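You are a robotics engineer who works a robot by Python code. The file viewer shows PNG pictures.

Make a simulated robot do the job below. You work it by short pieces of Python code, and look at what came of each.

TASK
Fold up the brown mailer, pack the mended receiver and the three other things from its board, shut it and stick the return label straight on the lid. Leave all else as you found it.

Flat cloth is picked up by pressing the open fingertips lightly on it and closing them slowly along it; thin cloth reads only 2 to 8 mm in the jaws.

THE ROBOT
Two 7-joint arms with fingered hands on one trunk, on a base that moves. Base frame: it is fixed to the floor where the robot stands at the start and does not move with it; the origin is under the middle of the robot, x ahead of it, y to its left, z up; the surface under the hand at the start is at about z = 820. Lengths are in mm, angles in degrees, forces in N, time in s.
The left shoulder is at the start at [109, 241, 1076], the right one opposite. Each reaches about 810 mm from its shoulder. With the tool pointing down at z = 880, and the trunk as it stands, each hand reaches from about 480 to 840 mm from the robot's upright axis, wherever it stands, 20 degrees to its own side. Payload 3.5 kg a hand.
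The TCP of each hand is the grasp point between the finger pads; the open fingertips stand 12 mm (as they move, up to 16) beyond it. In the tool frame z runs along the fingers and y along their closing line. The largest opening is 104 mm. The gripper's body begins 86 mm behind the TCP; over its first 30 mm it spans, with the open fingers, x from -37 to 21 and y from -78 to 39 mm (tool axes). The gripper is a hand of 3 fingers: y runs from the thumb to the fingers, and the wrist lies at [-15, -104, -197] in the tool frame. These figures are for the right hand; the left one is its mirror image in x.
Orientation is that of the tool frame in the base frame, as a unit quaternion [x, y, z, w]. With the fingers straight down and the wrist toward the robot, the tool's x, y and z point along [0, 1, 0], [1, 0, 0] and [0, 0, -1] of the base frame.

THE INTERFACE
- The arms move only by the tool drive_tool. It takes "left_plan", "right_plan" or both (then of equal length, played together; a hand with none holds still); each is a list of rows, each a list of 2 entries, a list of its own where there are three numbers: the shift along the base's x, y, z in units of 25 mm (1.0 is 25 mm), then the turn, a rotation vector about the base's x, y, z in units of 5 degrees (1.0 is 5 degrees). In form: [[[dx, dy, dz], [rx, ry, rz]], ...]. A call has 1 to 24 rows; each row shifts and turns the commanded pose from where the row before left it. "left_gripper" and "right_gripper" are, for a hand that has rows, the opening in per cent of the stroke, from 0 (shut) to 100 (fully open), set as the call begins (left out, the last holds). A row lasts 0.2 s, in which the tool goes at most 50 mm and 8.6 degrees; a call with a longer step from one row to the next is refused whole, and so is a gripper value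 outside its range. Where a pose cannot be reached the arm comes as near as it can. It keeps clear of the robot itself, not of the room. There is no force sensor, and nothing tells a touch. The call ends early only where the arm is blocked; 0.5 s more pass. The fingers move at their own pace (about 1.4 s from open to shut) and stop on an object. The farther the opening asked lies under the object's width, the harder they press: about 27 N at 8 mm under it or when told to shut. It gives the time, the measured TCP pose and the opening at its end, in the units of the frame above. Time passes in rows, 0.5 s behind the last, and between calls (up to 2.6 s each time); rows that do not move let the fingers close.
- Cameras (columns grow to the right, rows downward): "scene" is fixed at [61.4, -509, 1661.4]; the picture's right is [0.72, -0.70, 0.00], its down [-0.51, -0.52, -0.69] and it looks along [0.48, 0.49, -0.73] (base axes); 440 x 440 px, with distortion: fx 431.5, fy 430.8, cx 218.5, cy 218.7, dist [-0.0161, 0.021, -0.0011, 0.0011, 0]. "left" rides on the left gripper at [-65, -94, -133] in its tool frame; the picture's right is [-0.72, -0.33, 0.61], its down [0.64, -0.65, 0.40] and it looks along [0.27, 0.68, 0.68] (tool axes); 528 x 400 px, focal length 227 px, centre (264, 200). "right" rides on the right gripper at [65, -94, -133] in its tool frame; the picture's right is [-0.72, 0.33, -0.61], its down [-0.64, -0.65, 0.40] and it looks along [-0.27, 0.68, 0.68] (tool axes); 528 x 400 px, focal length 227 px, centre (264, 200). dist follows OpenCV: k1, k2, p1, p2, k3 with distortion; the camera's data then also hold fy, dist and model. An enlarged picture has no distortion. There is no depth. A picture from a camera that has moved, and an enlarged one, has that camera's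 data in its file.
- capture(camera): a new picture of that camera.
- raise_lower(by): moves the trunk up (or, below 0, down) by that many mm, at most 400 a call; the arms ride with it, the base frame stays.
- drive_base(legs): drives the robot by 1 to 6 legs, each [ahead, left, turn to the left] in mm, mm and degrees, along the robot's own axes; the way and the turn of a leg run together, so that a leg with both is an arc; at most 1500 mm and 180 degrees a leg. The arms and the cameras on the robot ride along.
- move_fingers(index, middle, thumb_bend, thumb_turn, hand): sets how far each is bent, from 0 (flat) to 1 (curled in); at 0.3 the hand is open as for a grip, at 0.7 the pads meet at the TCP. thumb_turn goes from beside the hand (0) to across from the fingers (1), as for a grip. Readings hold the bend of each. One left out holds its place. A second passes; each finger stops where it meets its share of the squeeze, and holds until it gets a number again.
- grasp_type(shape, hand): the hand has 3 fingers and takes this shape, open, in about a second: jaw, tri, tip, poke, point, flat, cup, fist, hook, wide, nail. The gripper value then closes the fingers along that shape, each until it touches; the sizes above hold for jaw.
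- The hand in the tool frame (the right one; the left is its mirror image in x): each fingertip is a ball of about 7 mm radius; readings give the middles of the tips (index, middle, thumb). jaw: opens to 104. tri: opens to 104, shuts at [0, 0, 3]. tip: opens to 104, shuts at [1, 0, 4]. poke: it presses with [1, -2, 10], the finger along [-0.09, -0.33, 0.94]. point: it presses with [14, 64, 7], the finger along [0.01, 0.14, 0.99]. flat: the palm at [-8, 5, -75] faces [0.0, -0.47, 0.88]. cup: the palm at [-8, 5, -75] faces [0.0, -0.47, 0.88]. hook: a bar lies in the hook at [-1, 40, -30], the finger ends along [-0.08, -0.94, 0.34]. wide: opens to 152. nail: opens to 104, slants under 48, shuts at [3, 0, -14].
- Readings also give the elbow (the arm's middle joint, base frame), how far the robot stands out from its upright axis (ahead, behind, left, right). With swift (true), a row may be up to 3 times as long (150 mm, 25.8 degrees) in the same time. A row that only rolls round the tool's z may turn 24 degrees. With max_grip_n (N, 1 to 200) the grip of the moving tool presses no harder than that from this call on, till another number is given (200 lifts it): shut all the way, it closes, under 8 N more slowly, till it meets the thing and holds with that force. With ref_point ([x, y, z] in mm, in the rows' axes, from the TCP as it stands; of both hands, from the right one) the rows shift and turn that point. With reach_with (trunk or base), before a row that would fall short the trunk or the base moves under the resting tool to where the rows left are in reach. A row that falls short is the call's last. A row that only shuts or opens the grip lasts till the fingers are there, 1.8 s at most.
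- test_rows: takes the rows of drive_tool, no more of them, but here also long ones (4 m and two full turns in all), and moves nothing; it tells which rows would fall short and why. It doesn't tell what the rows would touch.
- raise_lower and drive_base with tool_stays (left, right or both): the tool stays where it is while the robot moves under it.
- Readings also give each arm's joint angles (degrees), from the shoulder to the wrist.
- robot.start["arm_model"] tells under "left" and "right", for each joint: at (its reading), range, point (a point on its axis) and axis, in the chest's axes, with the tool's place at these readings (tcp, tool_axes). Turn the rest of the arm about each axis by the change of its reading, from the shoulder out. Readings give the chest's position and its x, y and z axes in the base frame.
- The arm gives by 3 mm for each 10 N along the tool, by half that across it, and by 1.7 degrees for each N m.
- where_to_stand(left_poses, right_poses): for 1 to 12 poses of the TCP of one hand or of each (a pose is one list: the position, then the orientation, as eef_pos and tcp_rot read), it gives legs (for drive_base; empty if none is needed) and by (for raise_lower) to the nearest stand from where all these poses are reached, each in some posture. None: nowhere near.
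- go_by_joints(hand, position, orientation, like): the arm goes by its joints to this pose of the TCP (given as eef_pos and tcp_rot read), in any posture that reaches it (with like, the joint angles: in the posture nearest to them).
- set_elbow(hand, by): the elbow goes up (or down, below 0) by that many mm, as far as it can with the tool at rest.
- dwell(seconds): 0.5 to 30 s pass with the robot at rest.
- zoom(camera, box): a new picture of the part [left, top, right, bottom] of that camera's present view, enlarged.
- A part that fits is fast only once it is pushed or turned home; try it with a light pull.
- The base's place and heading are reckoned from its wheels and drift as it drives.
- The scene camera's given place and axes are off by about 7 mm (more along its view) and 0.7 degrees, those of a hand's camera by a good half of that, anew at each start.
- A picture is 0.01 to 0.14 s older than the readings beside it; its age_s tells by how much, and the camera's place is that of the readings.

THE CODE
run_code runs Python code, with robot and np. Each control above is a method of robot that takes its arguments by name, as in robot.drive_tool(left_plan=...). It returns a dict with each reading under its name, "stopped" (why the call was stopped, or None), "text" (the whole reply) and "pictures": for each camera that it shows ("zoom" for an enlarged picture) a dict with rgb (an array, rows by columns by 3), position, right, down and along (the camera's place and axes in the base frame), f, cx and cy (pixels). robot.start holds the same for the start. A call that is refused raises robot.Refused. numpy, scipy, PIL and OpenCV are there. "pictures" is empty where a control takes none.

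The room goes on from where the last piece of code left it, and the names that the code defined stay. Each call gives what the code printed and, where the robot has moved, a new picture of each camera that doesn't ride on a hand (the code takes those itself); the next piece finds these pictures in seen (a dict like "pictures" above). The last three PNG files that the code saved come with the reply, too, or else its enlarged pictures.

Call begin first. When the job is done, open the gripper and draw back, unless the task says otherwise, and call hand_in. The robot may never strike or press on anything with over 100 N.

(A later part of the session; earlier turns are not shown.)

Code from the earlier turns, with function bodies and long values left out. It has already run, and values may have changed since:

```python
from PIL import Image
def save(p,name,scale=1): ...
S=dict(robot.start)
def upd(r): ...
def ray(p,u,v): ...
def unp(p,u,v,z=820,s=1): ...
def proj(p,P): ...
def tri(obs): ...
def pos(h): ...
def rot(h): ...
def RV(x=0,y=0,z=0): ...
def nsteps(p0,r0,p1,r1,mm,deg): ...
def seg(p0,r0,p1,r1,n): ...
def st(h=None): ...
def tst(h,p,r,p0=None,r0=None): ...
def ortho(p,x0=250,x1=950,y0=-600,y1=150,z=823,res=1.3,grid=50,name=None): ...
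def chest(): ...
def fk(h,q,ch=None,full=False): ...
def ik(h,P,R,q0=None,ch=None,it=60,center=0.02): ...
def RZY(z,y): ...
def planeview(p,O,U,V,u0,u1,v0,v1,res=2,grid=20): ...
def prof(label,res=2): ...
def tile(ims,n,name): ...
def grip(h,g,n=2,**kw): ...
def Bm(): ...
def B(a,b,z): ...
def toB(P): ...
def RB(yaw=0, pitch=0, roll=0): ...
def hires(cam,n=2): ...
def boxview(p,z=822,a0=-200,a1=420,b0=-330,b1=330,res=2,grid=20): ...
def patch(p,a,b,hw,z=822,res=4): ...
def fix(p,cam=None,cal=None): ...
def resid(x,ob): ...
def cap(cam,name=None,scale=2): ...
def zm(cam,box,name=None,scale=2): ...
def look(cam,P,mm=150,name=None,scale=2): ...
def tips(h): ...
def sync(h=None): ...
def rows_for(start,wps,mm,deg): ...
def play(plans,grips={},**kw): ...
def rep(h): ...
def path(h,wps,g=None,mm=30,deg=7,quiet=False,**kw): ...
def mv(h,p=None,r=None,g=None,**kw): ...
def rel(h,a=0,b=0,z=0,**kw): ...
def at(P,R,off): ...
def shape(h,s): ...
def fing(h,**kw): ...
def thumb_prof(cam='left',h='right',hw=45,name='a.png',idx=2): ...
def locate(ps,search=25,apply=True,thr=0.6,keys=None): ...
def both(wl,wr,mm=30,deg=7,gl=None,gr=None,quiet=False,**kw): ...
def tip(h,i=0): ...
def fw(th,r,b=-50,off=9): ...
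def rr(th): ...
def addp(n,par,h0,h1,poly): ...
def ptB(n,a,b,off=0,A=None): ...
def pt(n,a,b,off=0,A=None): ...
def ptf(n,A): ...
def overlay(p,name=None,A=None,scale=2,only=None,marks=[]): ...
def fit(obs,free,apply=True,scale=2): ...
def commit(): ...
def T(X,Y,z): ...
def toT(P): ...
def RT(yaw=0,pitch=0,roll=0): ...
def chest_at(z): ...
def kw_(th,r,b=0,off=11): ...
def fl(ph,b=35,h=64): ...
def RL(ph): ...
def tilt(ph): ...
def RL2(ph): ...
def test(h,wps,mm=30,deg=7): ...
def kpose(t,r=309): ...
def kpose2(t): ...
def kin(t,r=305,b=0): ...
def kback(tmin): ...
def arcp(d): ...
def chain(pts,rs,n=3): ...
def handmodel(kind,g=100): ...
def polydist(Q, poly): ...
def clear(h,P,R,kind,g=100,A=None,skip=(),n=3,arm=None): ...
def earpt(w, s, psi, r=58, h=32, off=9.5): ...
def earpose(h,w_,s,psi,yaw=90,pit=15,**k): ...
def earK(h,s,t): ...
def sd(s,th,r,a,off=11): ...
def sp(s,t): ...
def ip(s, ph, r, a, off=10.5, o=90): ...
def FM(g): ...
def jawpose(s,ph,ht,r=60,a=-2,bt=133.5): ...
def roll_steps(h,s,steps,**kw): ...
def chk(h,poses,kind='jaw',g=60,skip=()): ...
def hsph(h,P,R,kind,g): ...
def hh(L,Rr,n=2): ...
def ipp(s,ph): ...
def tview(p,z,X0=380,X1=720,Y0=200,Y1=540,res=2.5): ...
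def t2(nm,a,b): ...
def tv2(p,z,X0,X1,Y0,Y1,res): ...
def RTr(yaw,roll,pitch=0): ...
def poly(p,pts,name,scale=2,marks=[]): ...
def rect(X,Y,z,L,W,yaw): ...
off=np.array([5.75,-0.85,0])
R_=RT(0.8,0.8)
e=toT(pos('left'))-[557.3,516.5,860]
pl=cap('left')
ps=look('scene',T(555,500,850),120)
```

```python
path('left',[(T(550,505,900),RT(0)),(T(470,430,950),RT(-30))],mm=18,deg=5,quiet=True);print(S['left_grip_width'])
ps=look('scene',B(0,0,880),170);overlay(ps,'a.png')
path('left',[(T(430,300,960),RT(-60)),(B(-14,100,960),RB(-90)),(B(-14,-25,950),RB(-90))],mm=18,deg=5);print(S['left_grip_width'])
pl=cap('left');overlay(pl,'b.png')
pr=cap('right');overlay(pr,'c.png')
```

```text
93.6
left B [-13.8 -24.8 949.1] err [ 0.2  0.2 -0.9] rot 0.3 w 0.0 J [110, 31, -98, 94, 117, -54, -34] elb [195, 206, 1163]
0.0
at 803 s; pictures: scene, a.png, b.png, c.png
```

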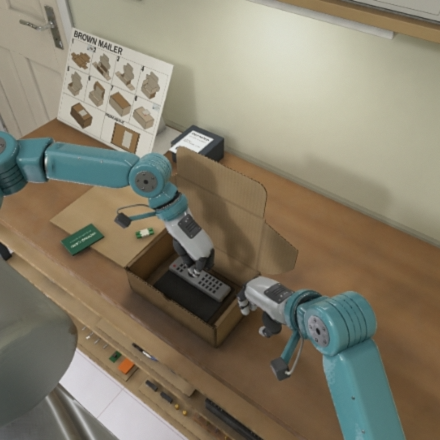

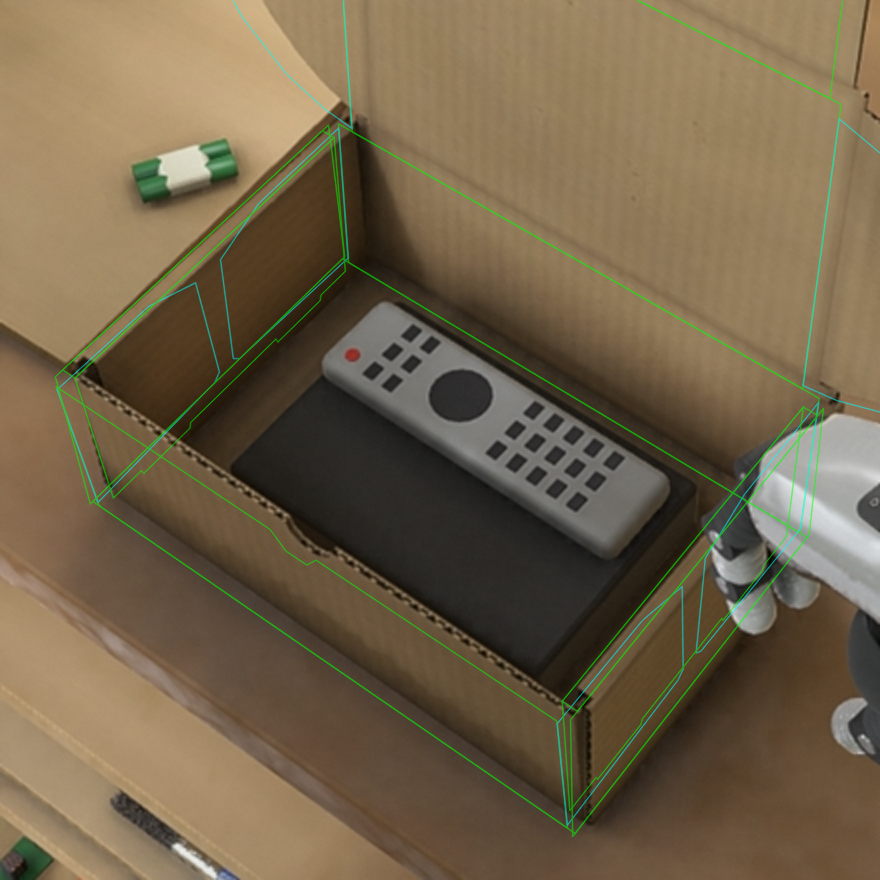

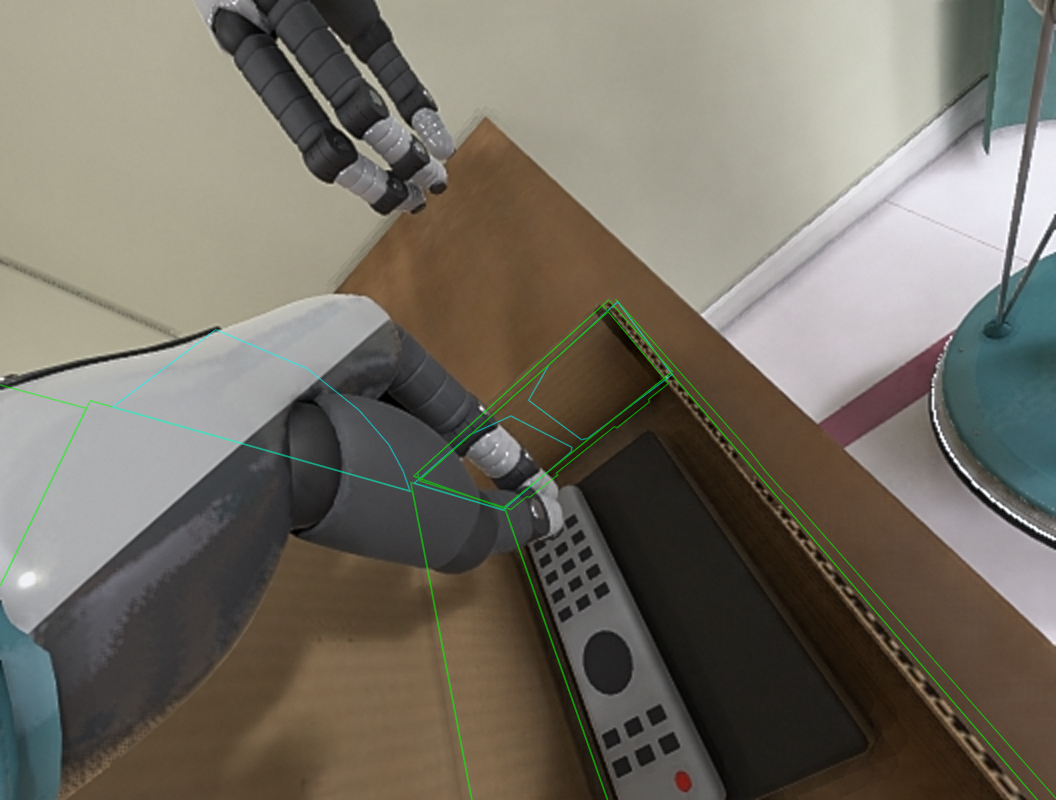

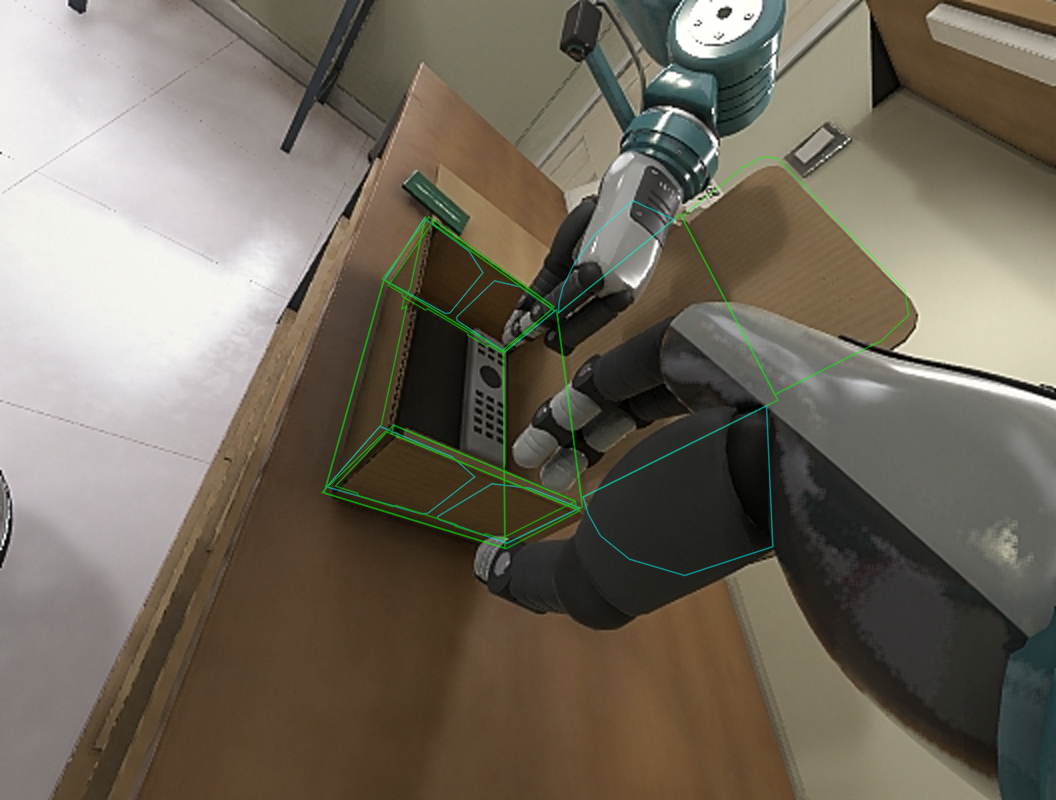

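```python
path('left',[(B(-30,100,980),RB(-85)),(T(380,300,980),RT(-70))],quiet=True)
shape('left','jaw');grip('left',70,2,max_grip_n=200)
mv('left',T(370,480,930),RT(-70,0))
pl=look('left',T(395,400,830),100,'a.png')
ps=look('scene',T(395,400,830),100,'b.png')
Image.fromarray(np.hstack([tv2(pl,832,320,470,340,460,5),tv2(ps,832,320,470,340,460,5)])).save('c.png')
```

```text
left B [-71.9 424.8 930.2] err [ 0.1 -0.2  0.2] rot 0.4 w 71.3 J [107, 86, -95, 82, 126, -80, -77] elb [-44, 335, 1126]
at 810 s; pictures: scene, a.png, b.png, c.png
```

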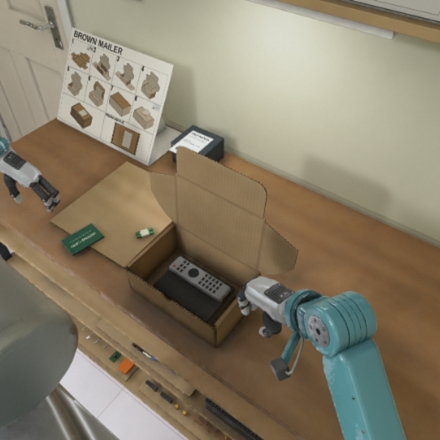

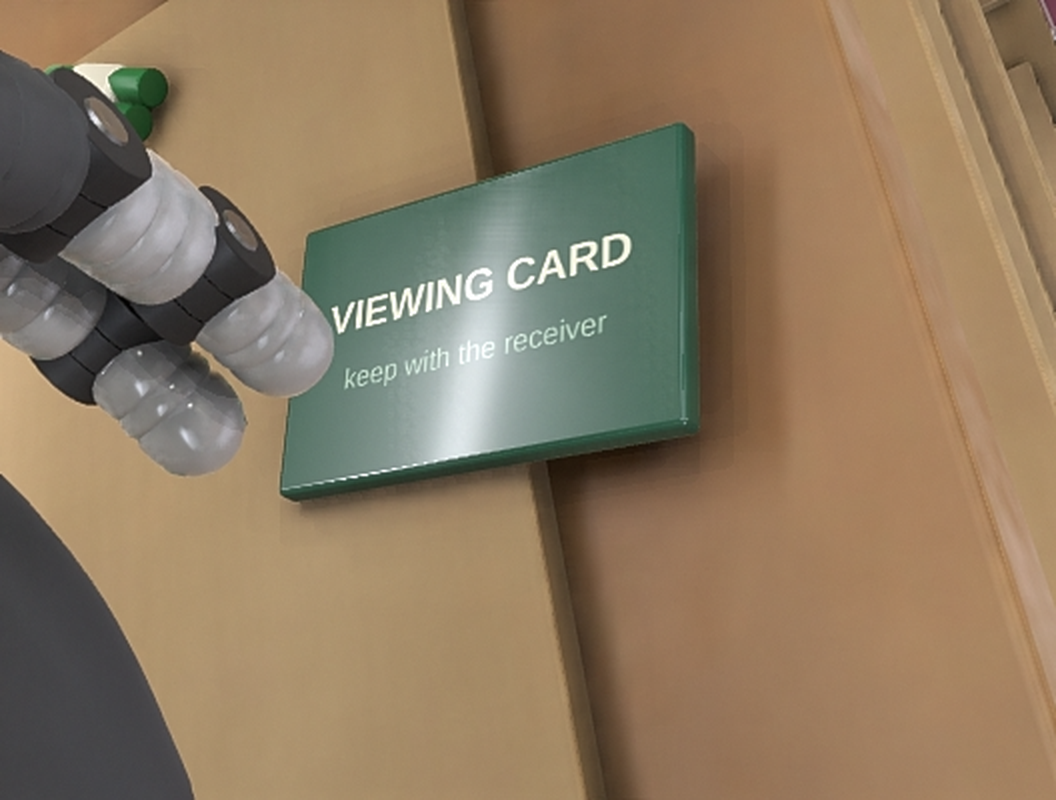

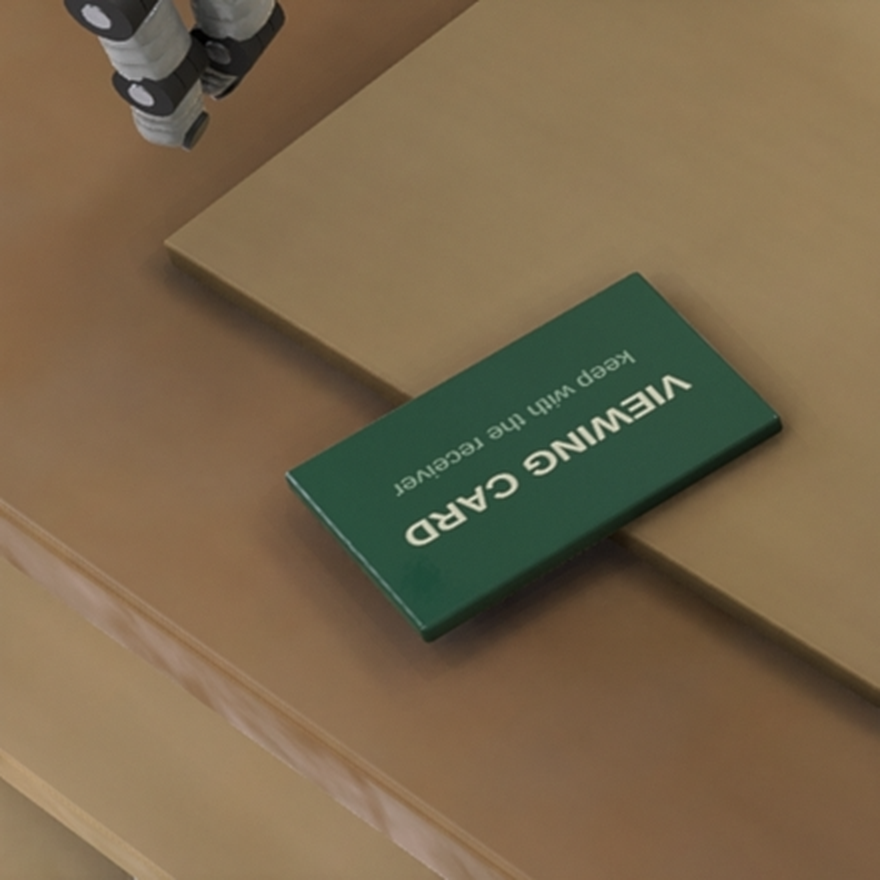

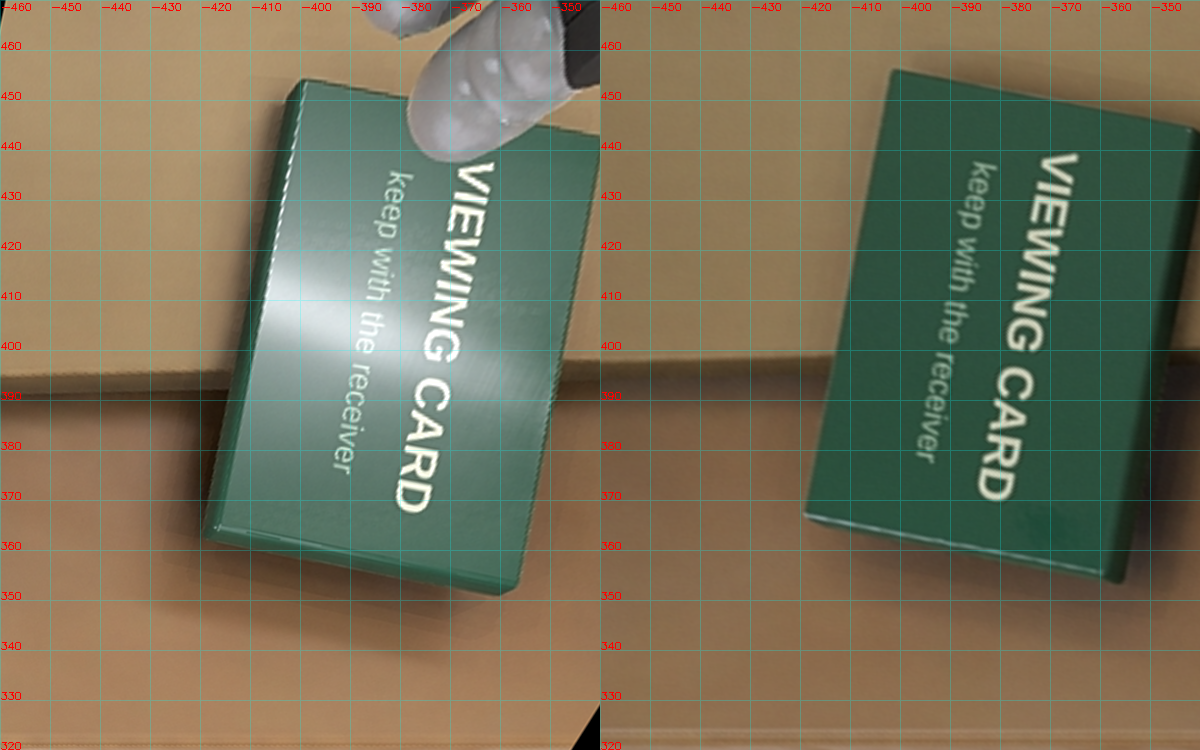

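```python
cy=-11.2;cc=np.array([403.8,380,0]);ax=RV(z=cy).apply([1,0,0])
G=cc+ax*(25-45.75);R_=RT(cy-90,0);print(G)
mv('left',T(G[0],G[1],870),R_,g=72,quiet=True);sync('left')
mv('left',T(G[0],G[1],848),R_,mm=10);print(toT(tips('left')))
mv('left',T(G[0],G[1],835.3),R_,mm=4);print(toT(tips('left')))
grip('left',0,3,max_grip_n=10);grip('left',0,2);rep('left');print(toT(tips('left')))
rel('left',0,0,7,mm=3);print(toT(tips('left')))
box=[220,160,400,330]
p1=zm('left',box,'a.png')
ps=look('scene',T(390,380,838),70,'c.png')
upd(robot.dwell(seconds=8));print(S['left_grip_width'],toT(tips('left')))
p2=zm('left',box,'b.png')
```

```text
[383.4 384.    0. ]
left B [-58.4 331.3 847.7] err [ 0.1  2.2 -0.3] rot 0.5 w 72.3 J [95, 70, -96, 81, 128, -80, -97] elb [37, 322, 1106]
[[369.8 344.2 844.1]
 [385.7 340.4 844.7]
 [392.7 430.1 844.3]]
left B [-56.6 328.6 838.8] err [ 1.9 -0.4  3.5] rot 0.3 w 72.3 J [97, 70, -100, 81, 129, -78, -99] elb [38, 323, 1107]
[[371.7 341.6 834.8]
 [387.6 337.8 835.5]
 [394.5 429.  836.3]]
left B [-56.1 331.8 839.1] err [2.5 2.8 3.8] rot 0.5 w 54.9 J [97, 70, -100, 81, 128, -78, -98] elb [38, 323, 1107]
[[373.9 358.6 835.2]
 [391.2 353.3 835.2]
 [394.1 428.4 836.1]]
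left B [-57.5 331.5 842.4] err [1.1 2.5 0.1] rot 0.2 w 46.8 J [97, 70, -100, 81, 129, -79, -98] elb [37, 326, 1107]
[[373.8 362.5 839.4]
 [389.6 354.5 838.4]
 [390.5 419.5 839.8]]
45.5 [[373.7 362.3 839.5]
 [389.  353.4 837.9]
 [390.5 419.2 839.9]]
at 825 s; pictures: scene, a.png, c.png, b.png
```

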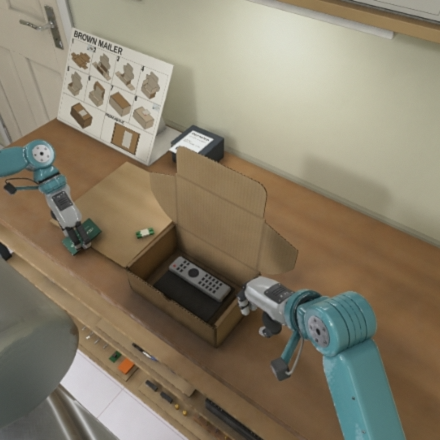

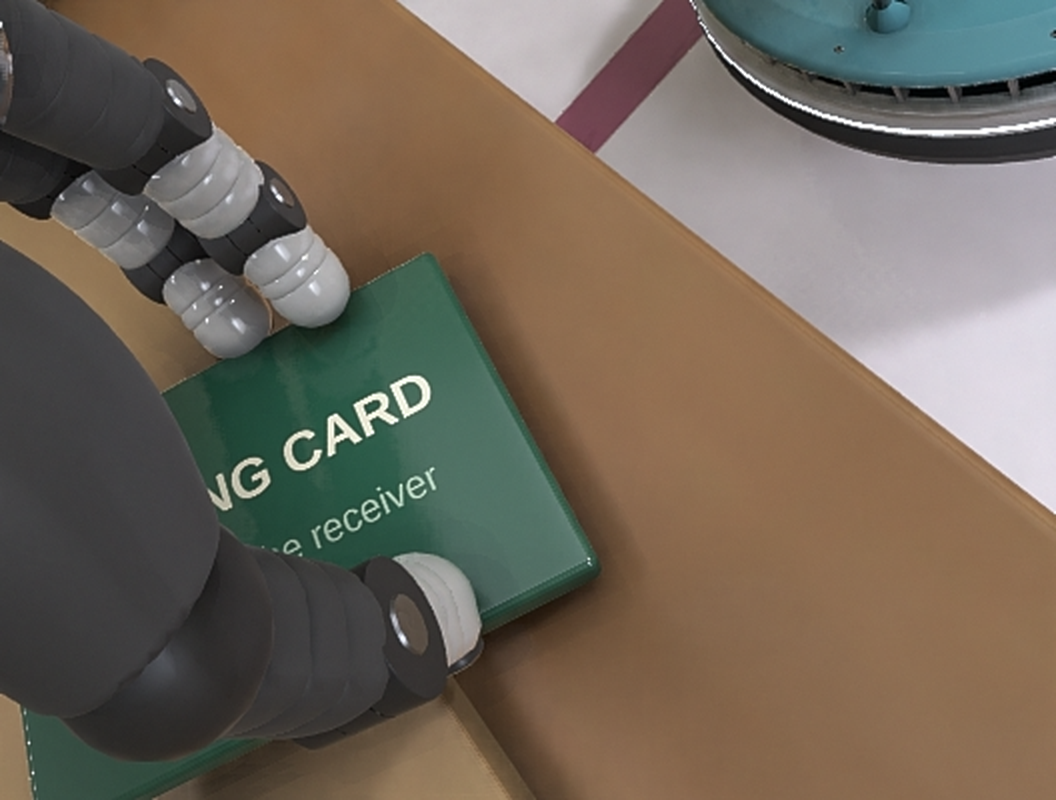

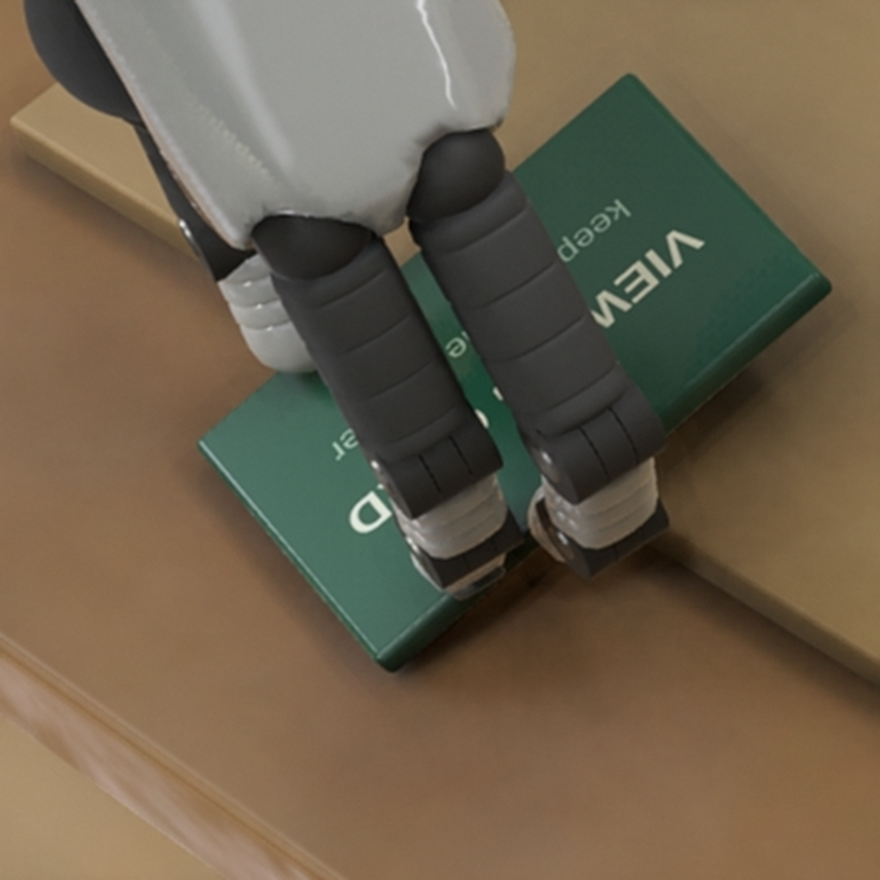

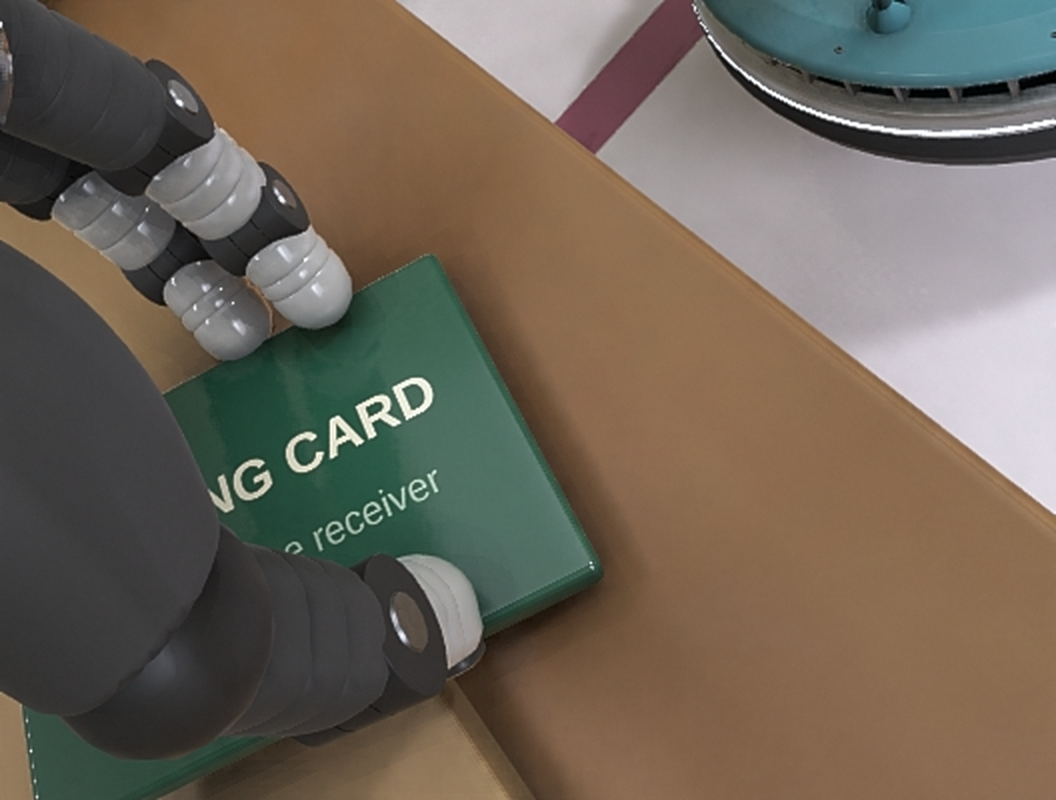

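```python
grip('left',72,3)
rel('left',0,0,40,mm=10,quiet=True)
mv('left',T(370,470,910),RT(-75,0))
pl=look('left',T(400,380,830),90,'a.png')
ps=look('scene',T(400,380,830),100,'b.png')
Image.fromarray(np.hstack([tv2(pl,833,320,470,325,445,5),tv2(ps,833,320,470,325,445,5)])).save('c.png')
```

```text
left B [-71.  416.3 910.1] err [1.  1.3 0.1] rot 0.6 w 76.7 J [102, 84, -93, 80, 128, -80, -82] elb [-35, 334, 1119]
at 829 s; pictures: scene, a.png, b.png, c.png
```

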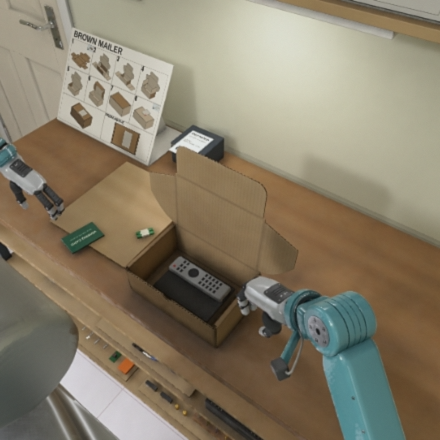

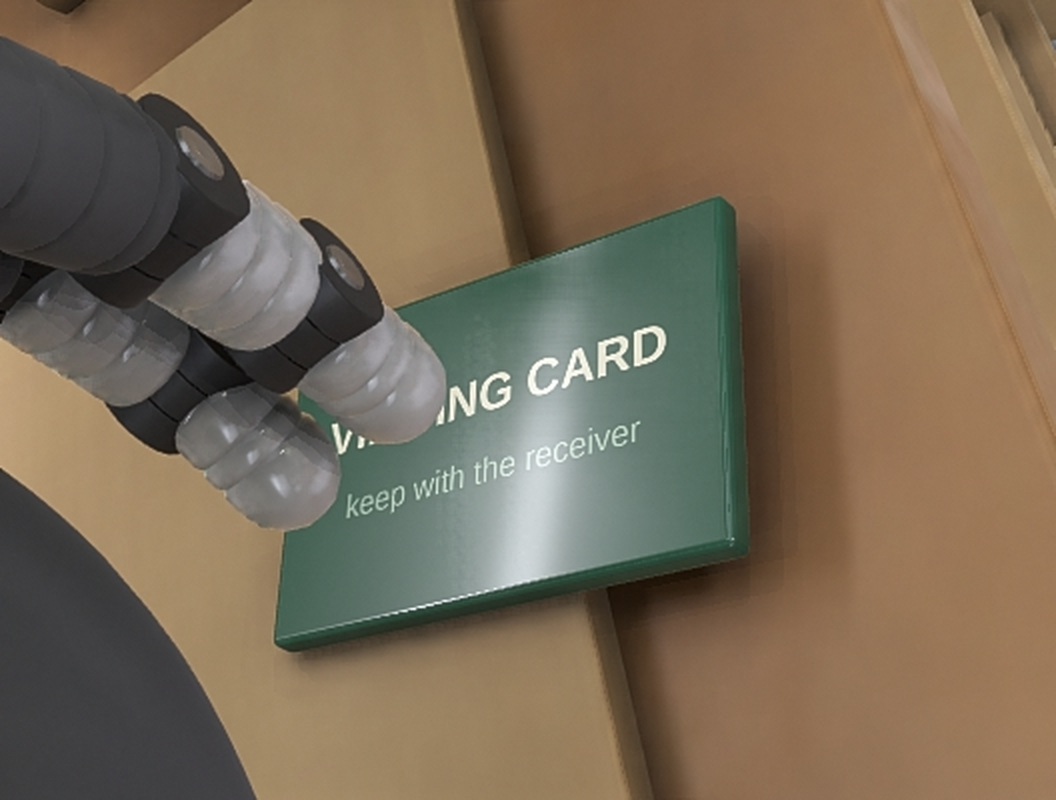

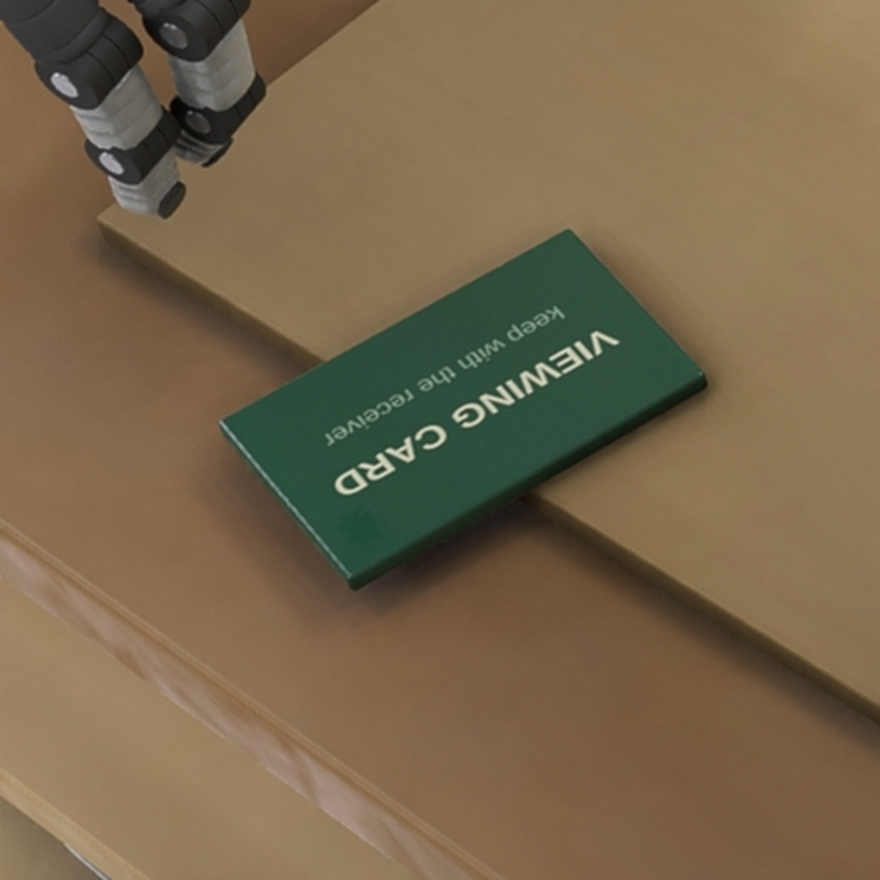

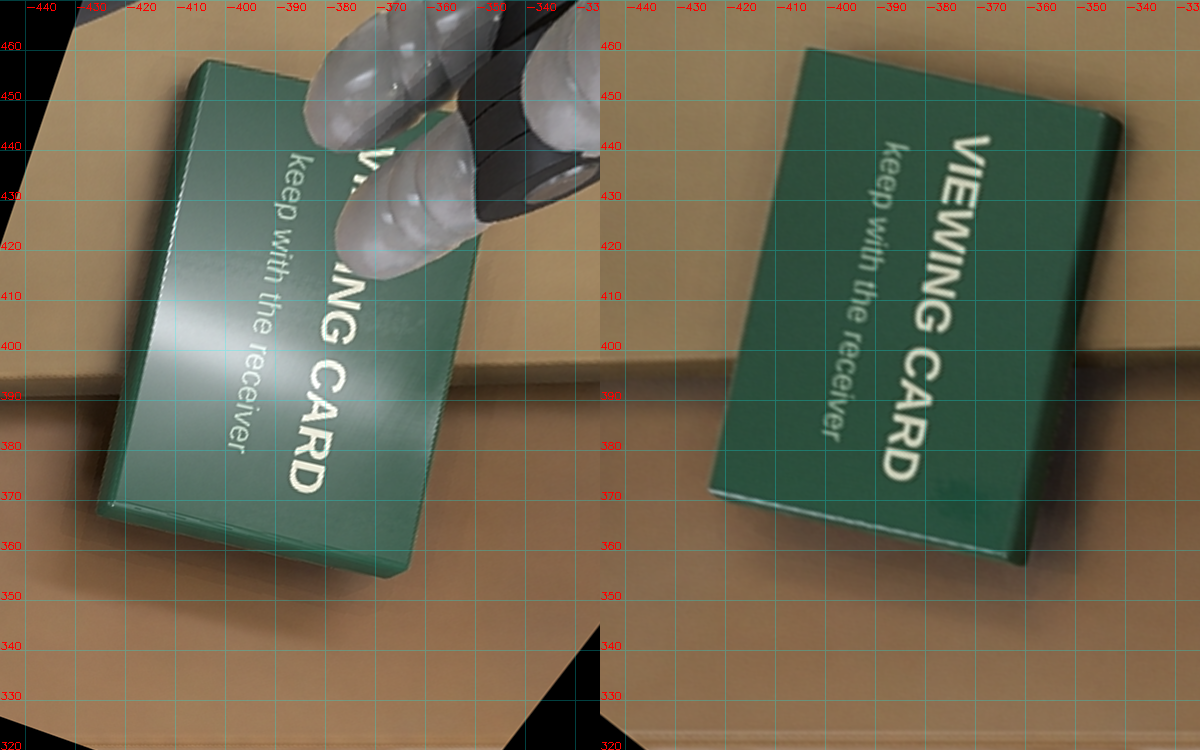

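```python
cy=-12.3;cc=np.array([407.8,384,0]);ax=RV(z=cy).apply([1,0,0])
G=cc+ax*(16-45.75);R_=RT(cy-90,0);print(G)
mv('left',T(G[0],G[1],870),R_,g=67,quiet=True);grip('left',67,2)
mv('left',T(G[0],G[1],848),R_,mm=10);print(toT(tips('left')))
e=toT(pos('left'))-[G[0],G[1],848];G2=G-np.array([e[0],e[1],0])*0.6
mv('left',T(G2[0],G2[1],834.8),R_,mm=4);print(toT(tips('left')))
ok=pos('left')[2]<836.3
if ok:
    grip('left',0,3,max_grip_n=10);grip('left',0,2);rep('left');print(toT(tips('left')))
    rel('left',0,0,8,mm=3);print(toT(tips('left')))
box=[220,160,400,330]
p1=zm('left',box,'a.png')
ps=look('scene',T(390,380,838),70,'c.png')
upd(robot.dwell(seconds=8));print(S['left_grip_width'],toT(tips('left')))
p2=zm('left',box,'b.png')
```

```text
[378.7 390.3   0. ]
left B [-61.5 335.7 849.2] err [1.7 0.3 1.2] rot 0.4 w 70.3 J [98, 71, -100, 81, 129, -80, -99] elb [31, 322, 1111]
[[365.5 350.5 846.5]
 [382.5 347.2 844.8]
 [389.4 432.9 845.7]]
left B [-62.6 336.6 834.7] err [ 1.7  1.5 -0.1] rot 0.4 w 70.3 J [96, 71, -100, 80, 129, -79, -101] elb [32, 323, 1105]
[[364.4 351.5 832. ]
 [381.4 348.2 830.3]
 [388.4 433.9 831.2]]
left B [-62.6 336.5 834.8] err [ 1.7  1.4 -0. ] rot 0.4 w 56.1 J [96, 71, -100, 80, 129, -79, -101] elb [32, 323, 1105]
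[[366.  360.1 830.9]
 [383.4 355.4 831.4]
 [387.6 428.3 831.5]]
left B [-62.5 335.7 844.3] err [1.8 0.6 1.5] rot 0.4 w 56.4 J [97, 71, -100, 81, 129, -80, -100] elb [31, 322, 1108]
[[366.  359.2 840.4]
 [383.5 354.6 840.9]
 [387.7 427.5 841. ]]
56.4 [[366.  359.2 840.4]
 [383.5 354.6 840.8]
 [387.7 427.5 841. ]]
at 844 s; pictures: scene, a.png, c.png, b.png
```

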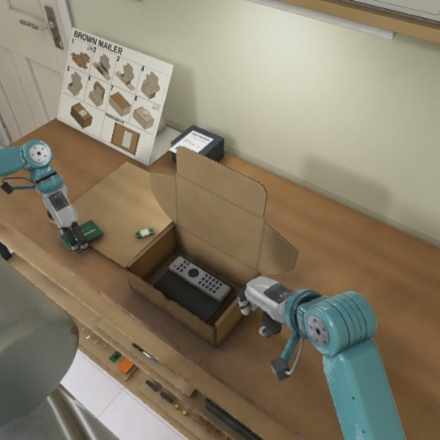

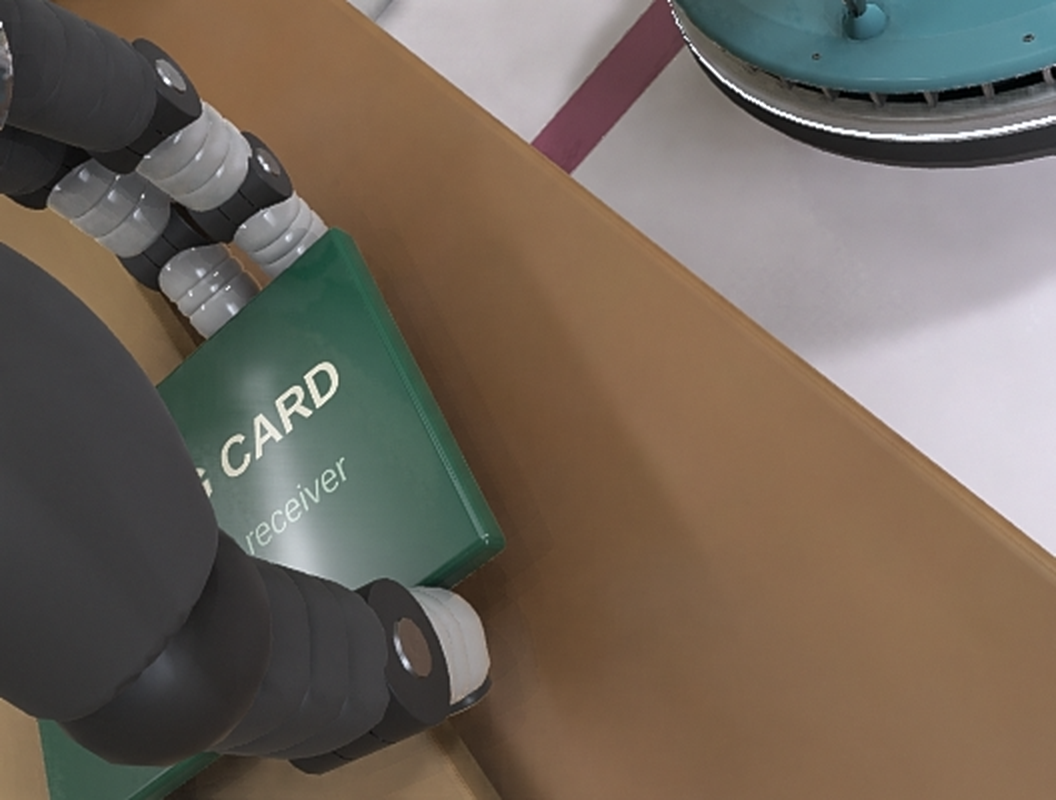

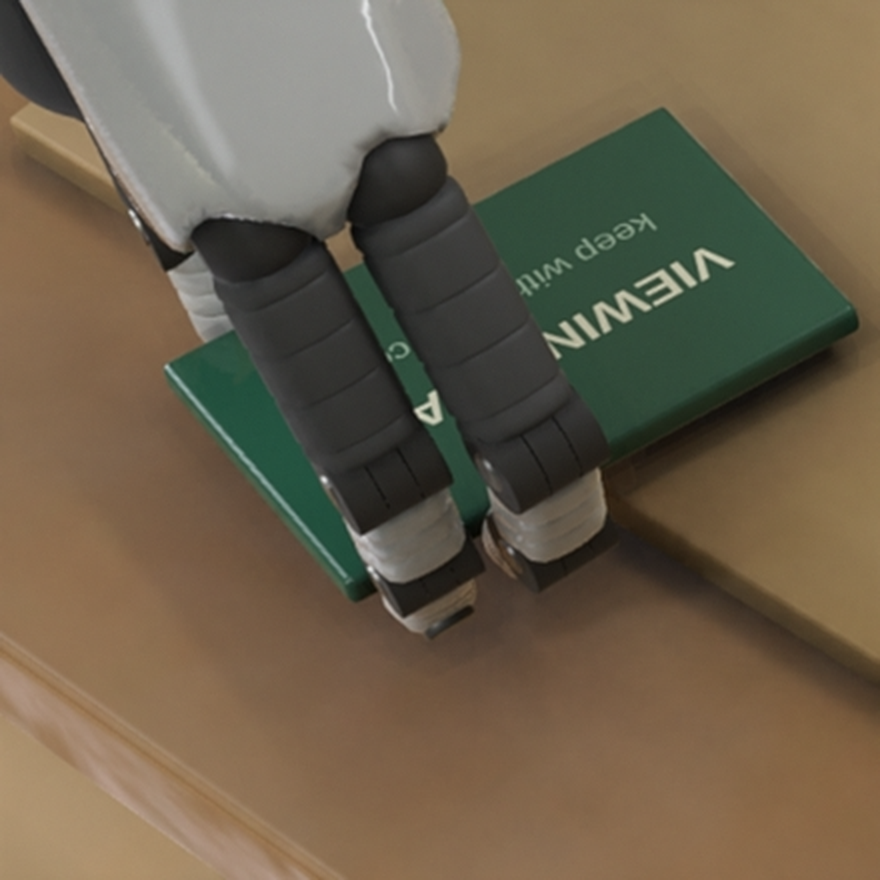

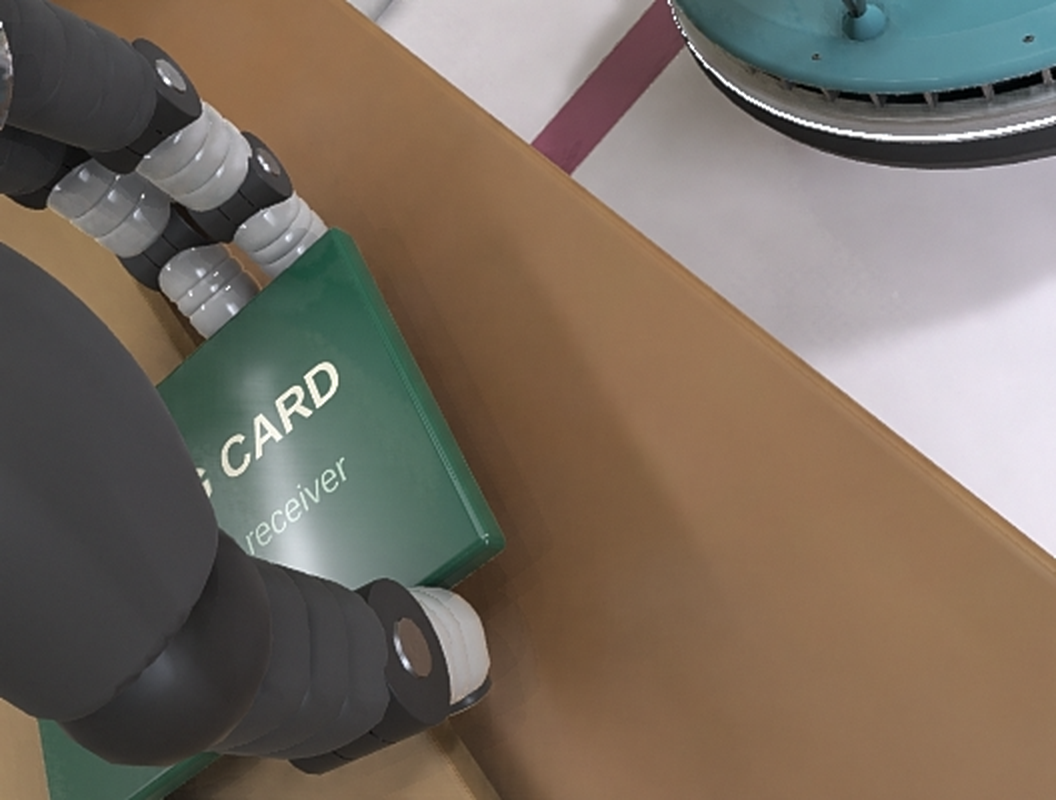

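```python
for nm,a,b in (('nearR',(333,229),(350,585)),('nearL',(484,540),(165,368))):
    X,r=tri([(p2,*a,2),(ps,*b,2)]);print(nm,toT(X),r)
for z in (833,836,840): print(z,toT(unp(ps,856,308,z,2)),toT(unp(ps,662,108,z,2)))
rel('left',0,0,20,mm=4);print(toT(tips('left')))
p1=zm('left',box,'a.png')
upd(robot.dwell(seconds=6));print(S['left_grip_width'],toT(tips('left')))
p2=zm('left',box,'b.png')
ps=look('scene',T(390,380,850),70,'c.png')
```

```text
nearR [358.1 363.9 843.1] [0.7, 0.7]
nearL [370.9 423.2 842.8] [0.6, 0.6]
833 [451.2 350.3 833. ] [463.4 410.  833. ]
836 [449.7 347.9 836. ] [461.9 407.4 836. ]
840 [447.8 344.7 840. ] [459.8 403.9 840. ]
left B [-64.5 336.6 863.1] err [-0.2  1.4  0.3] rot 0.4 w 56.6 J [99, 72, -98, 82, 128, -82, -98] elb [27, 323, 1112]
[[364.7 359.3 859.5]
 [381.5 355.5 859.7]
 [385.7 428.3 859.8]]
56.6 [[364.7 359.3 859.4]
 [381.5 355.5 859.5]
 [385.7 428.3 859.7]]
at 851 s; pictures: scene, a.png, b.png, c.png
```

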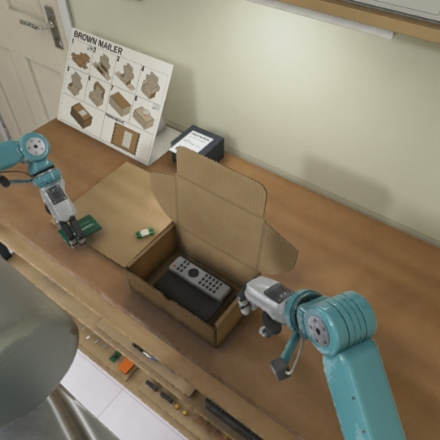

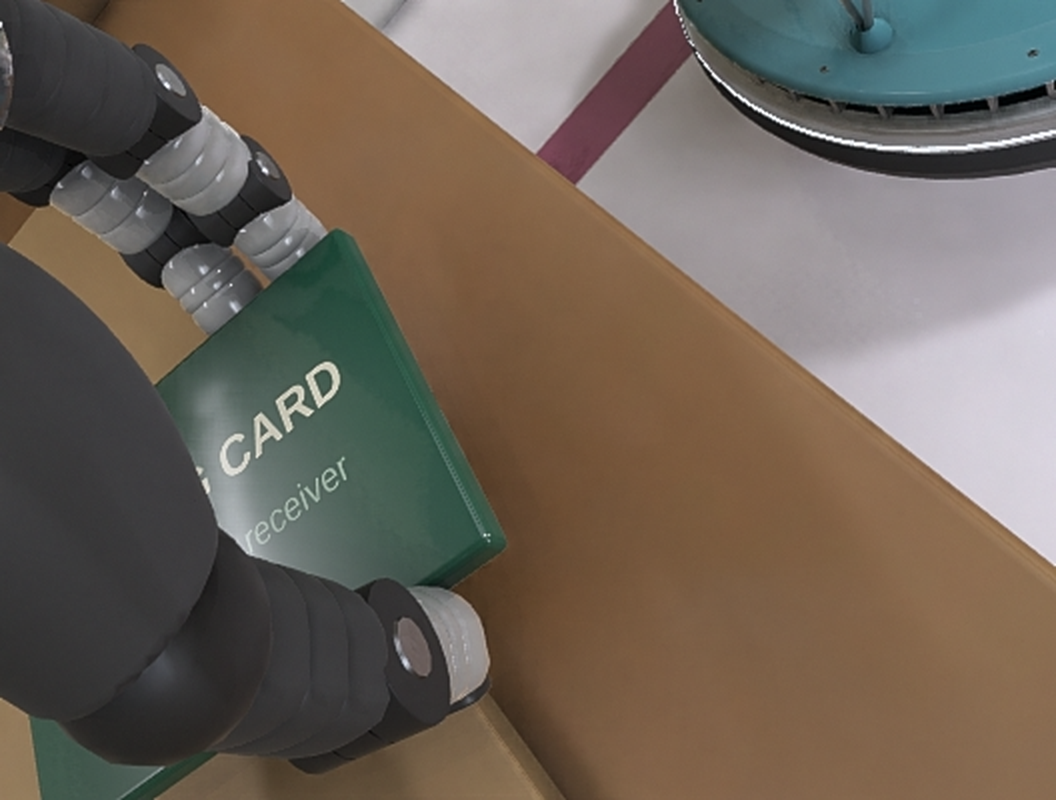

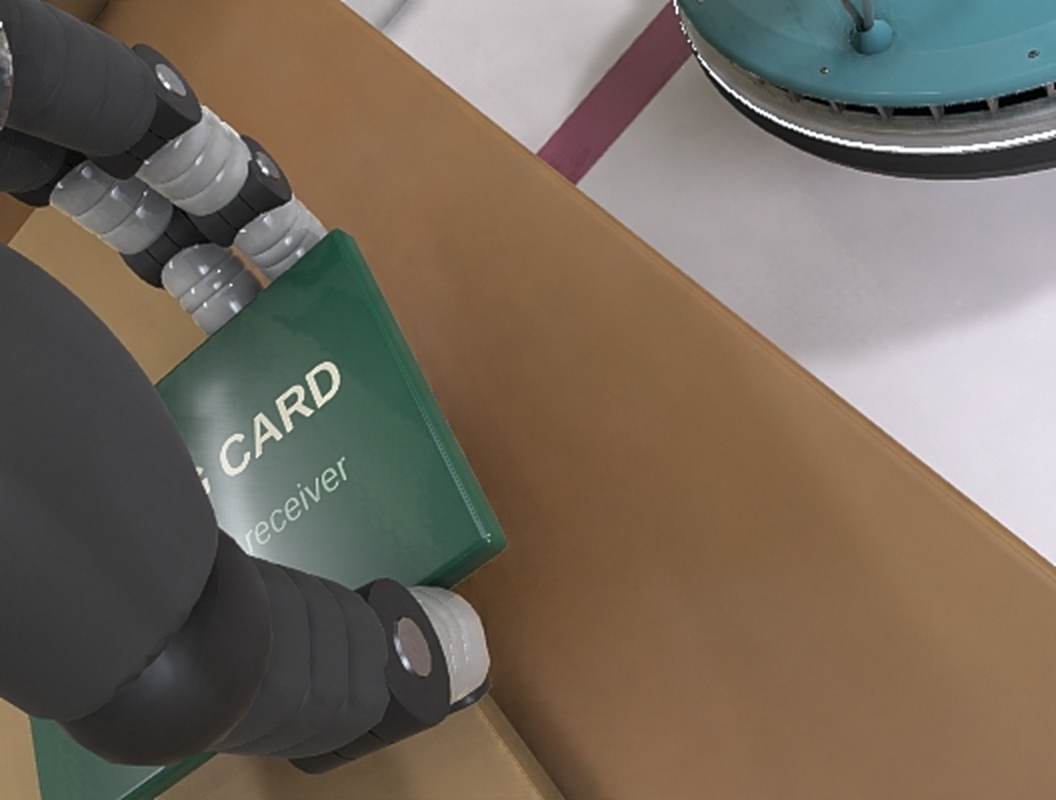

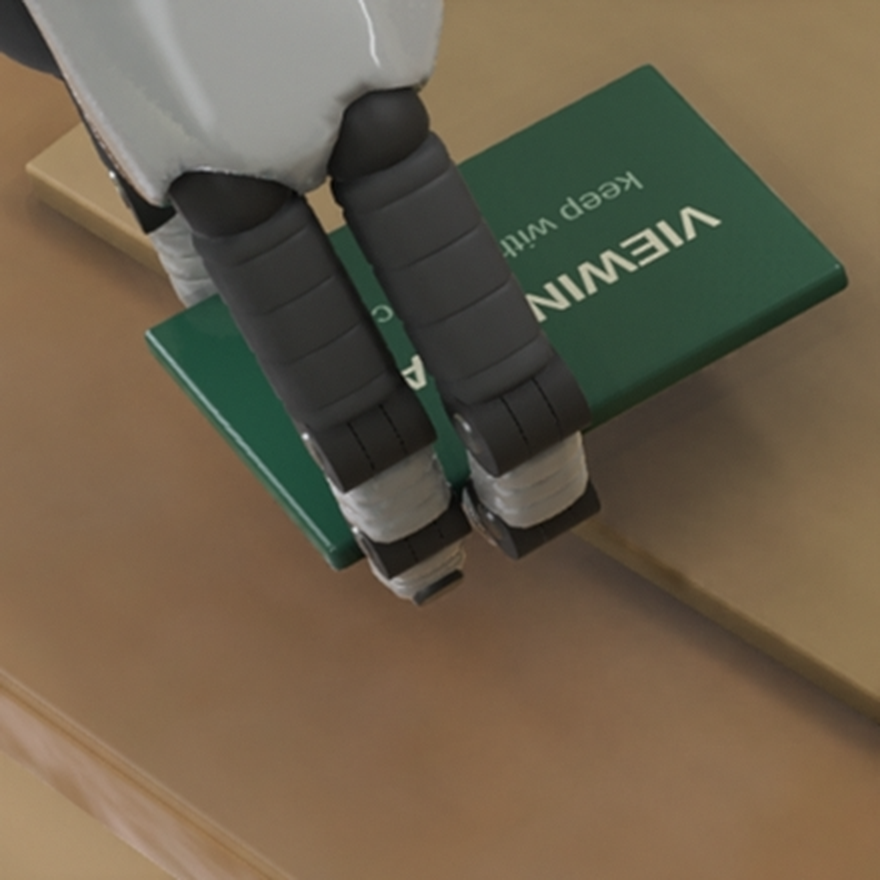

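```python
ps=look('scene',B(0,0,880),170,'a.png')
pr=look('right',B(0,0,880),150,'b.png')
Image.fromarray(tv2(ps,870,370,540,-70,180,4)).save('c.png')
```

```text
at 851 s; pictures: a.png, b.png, c.png
```

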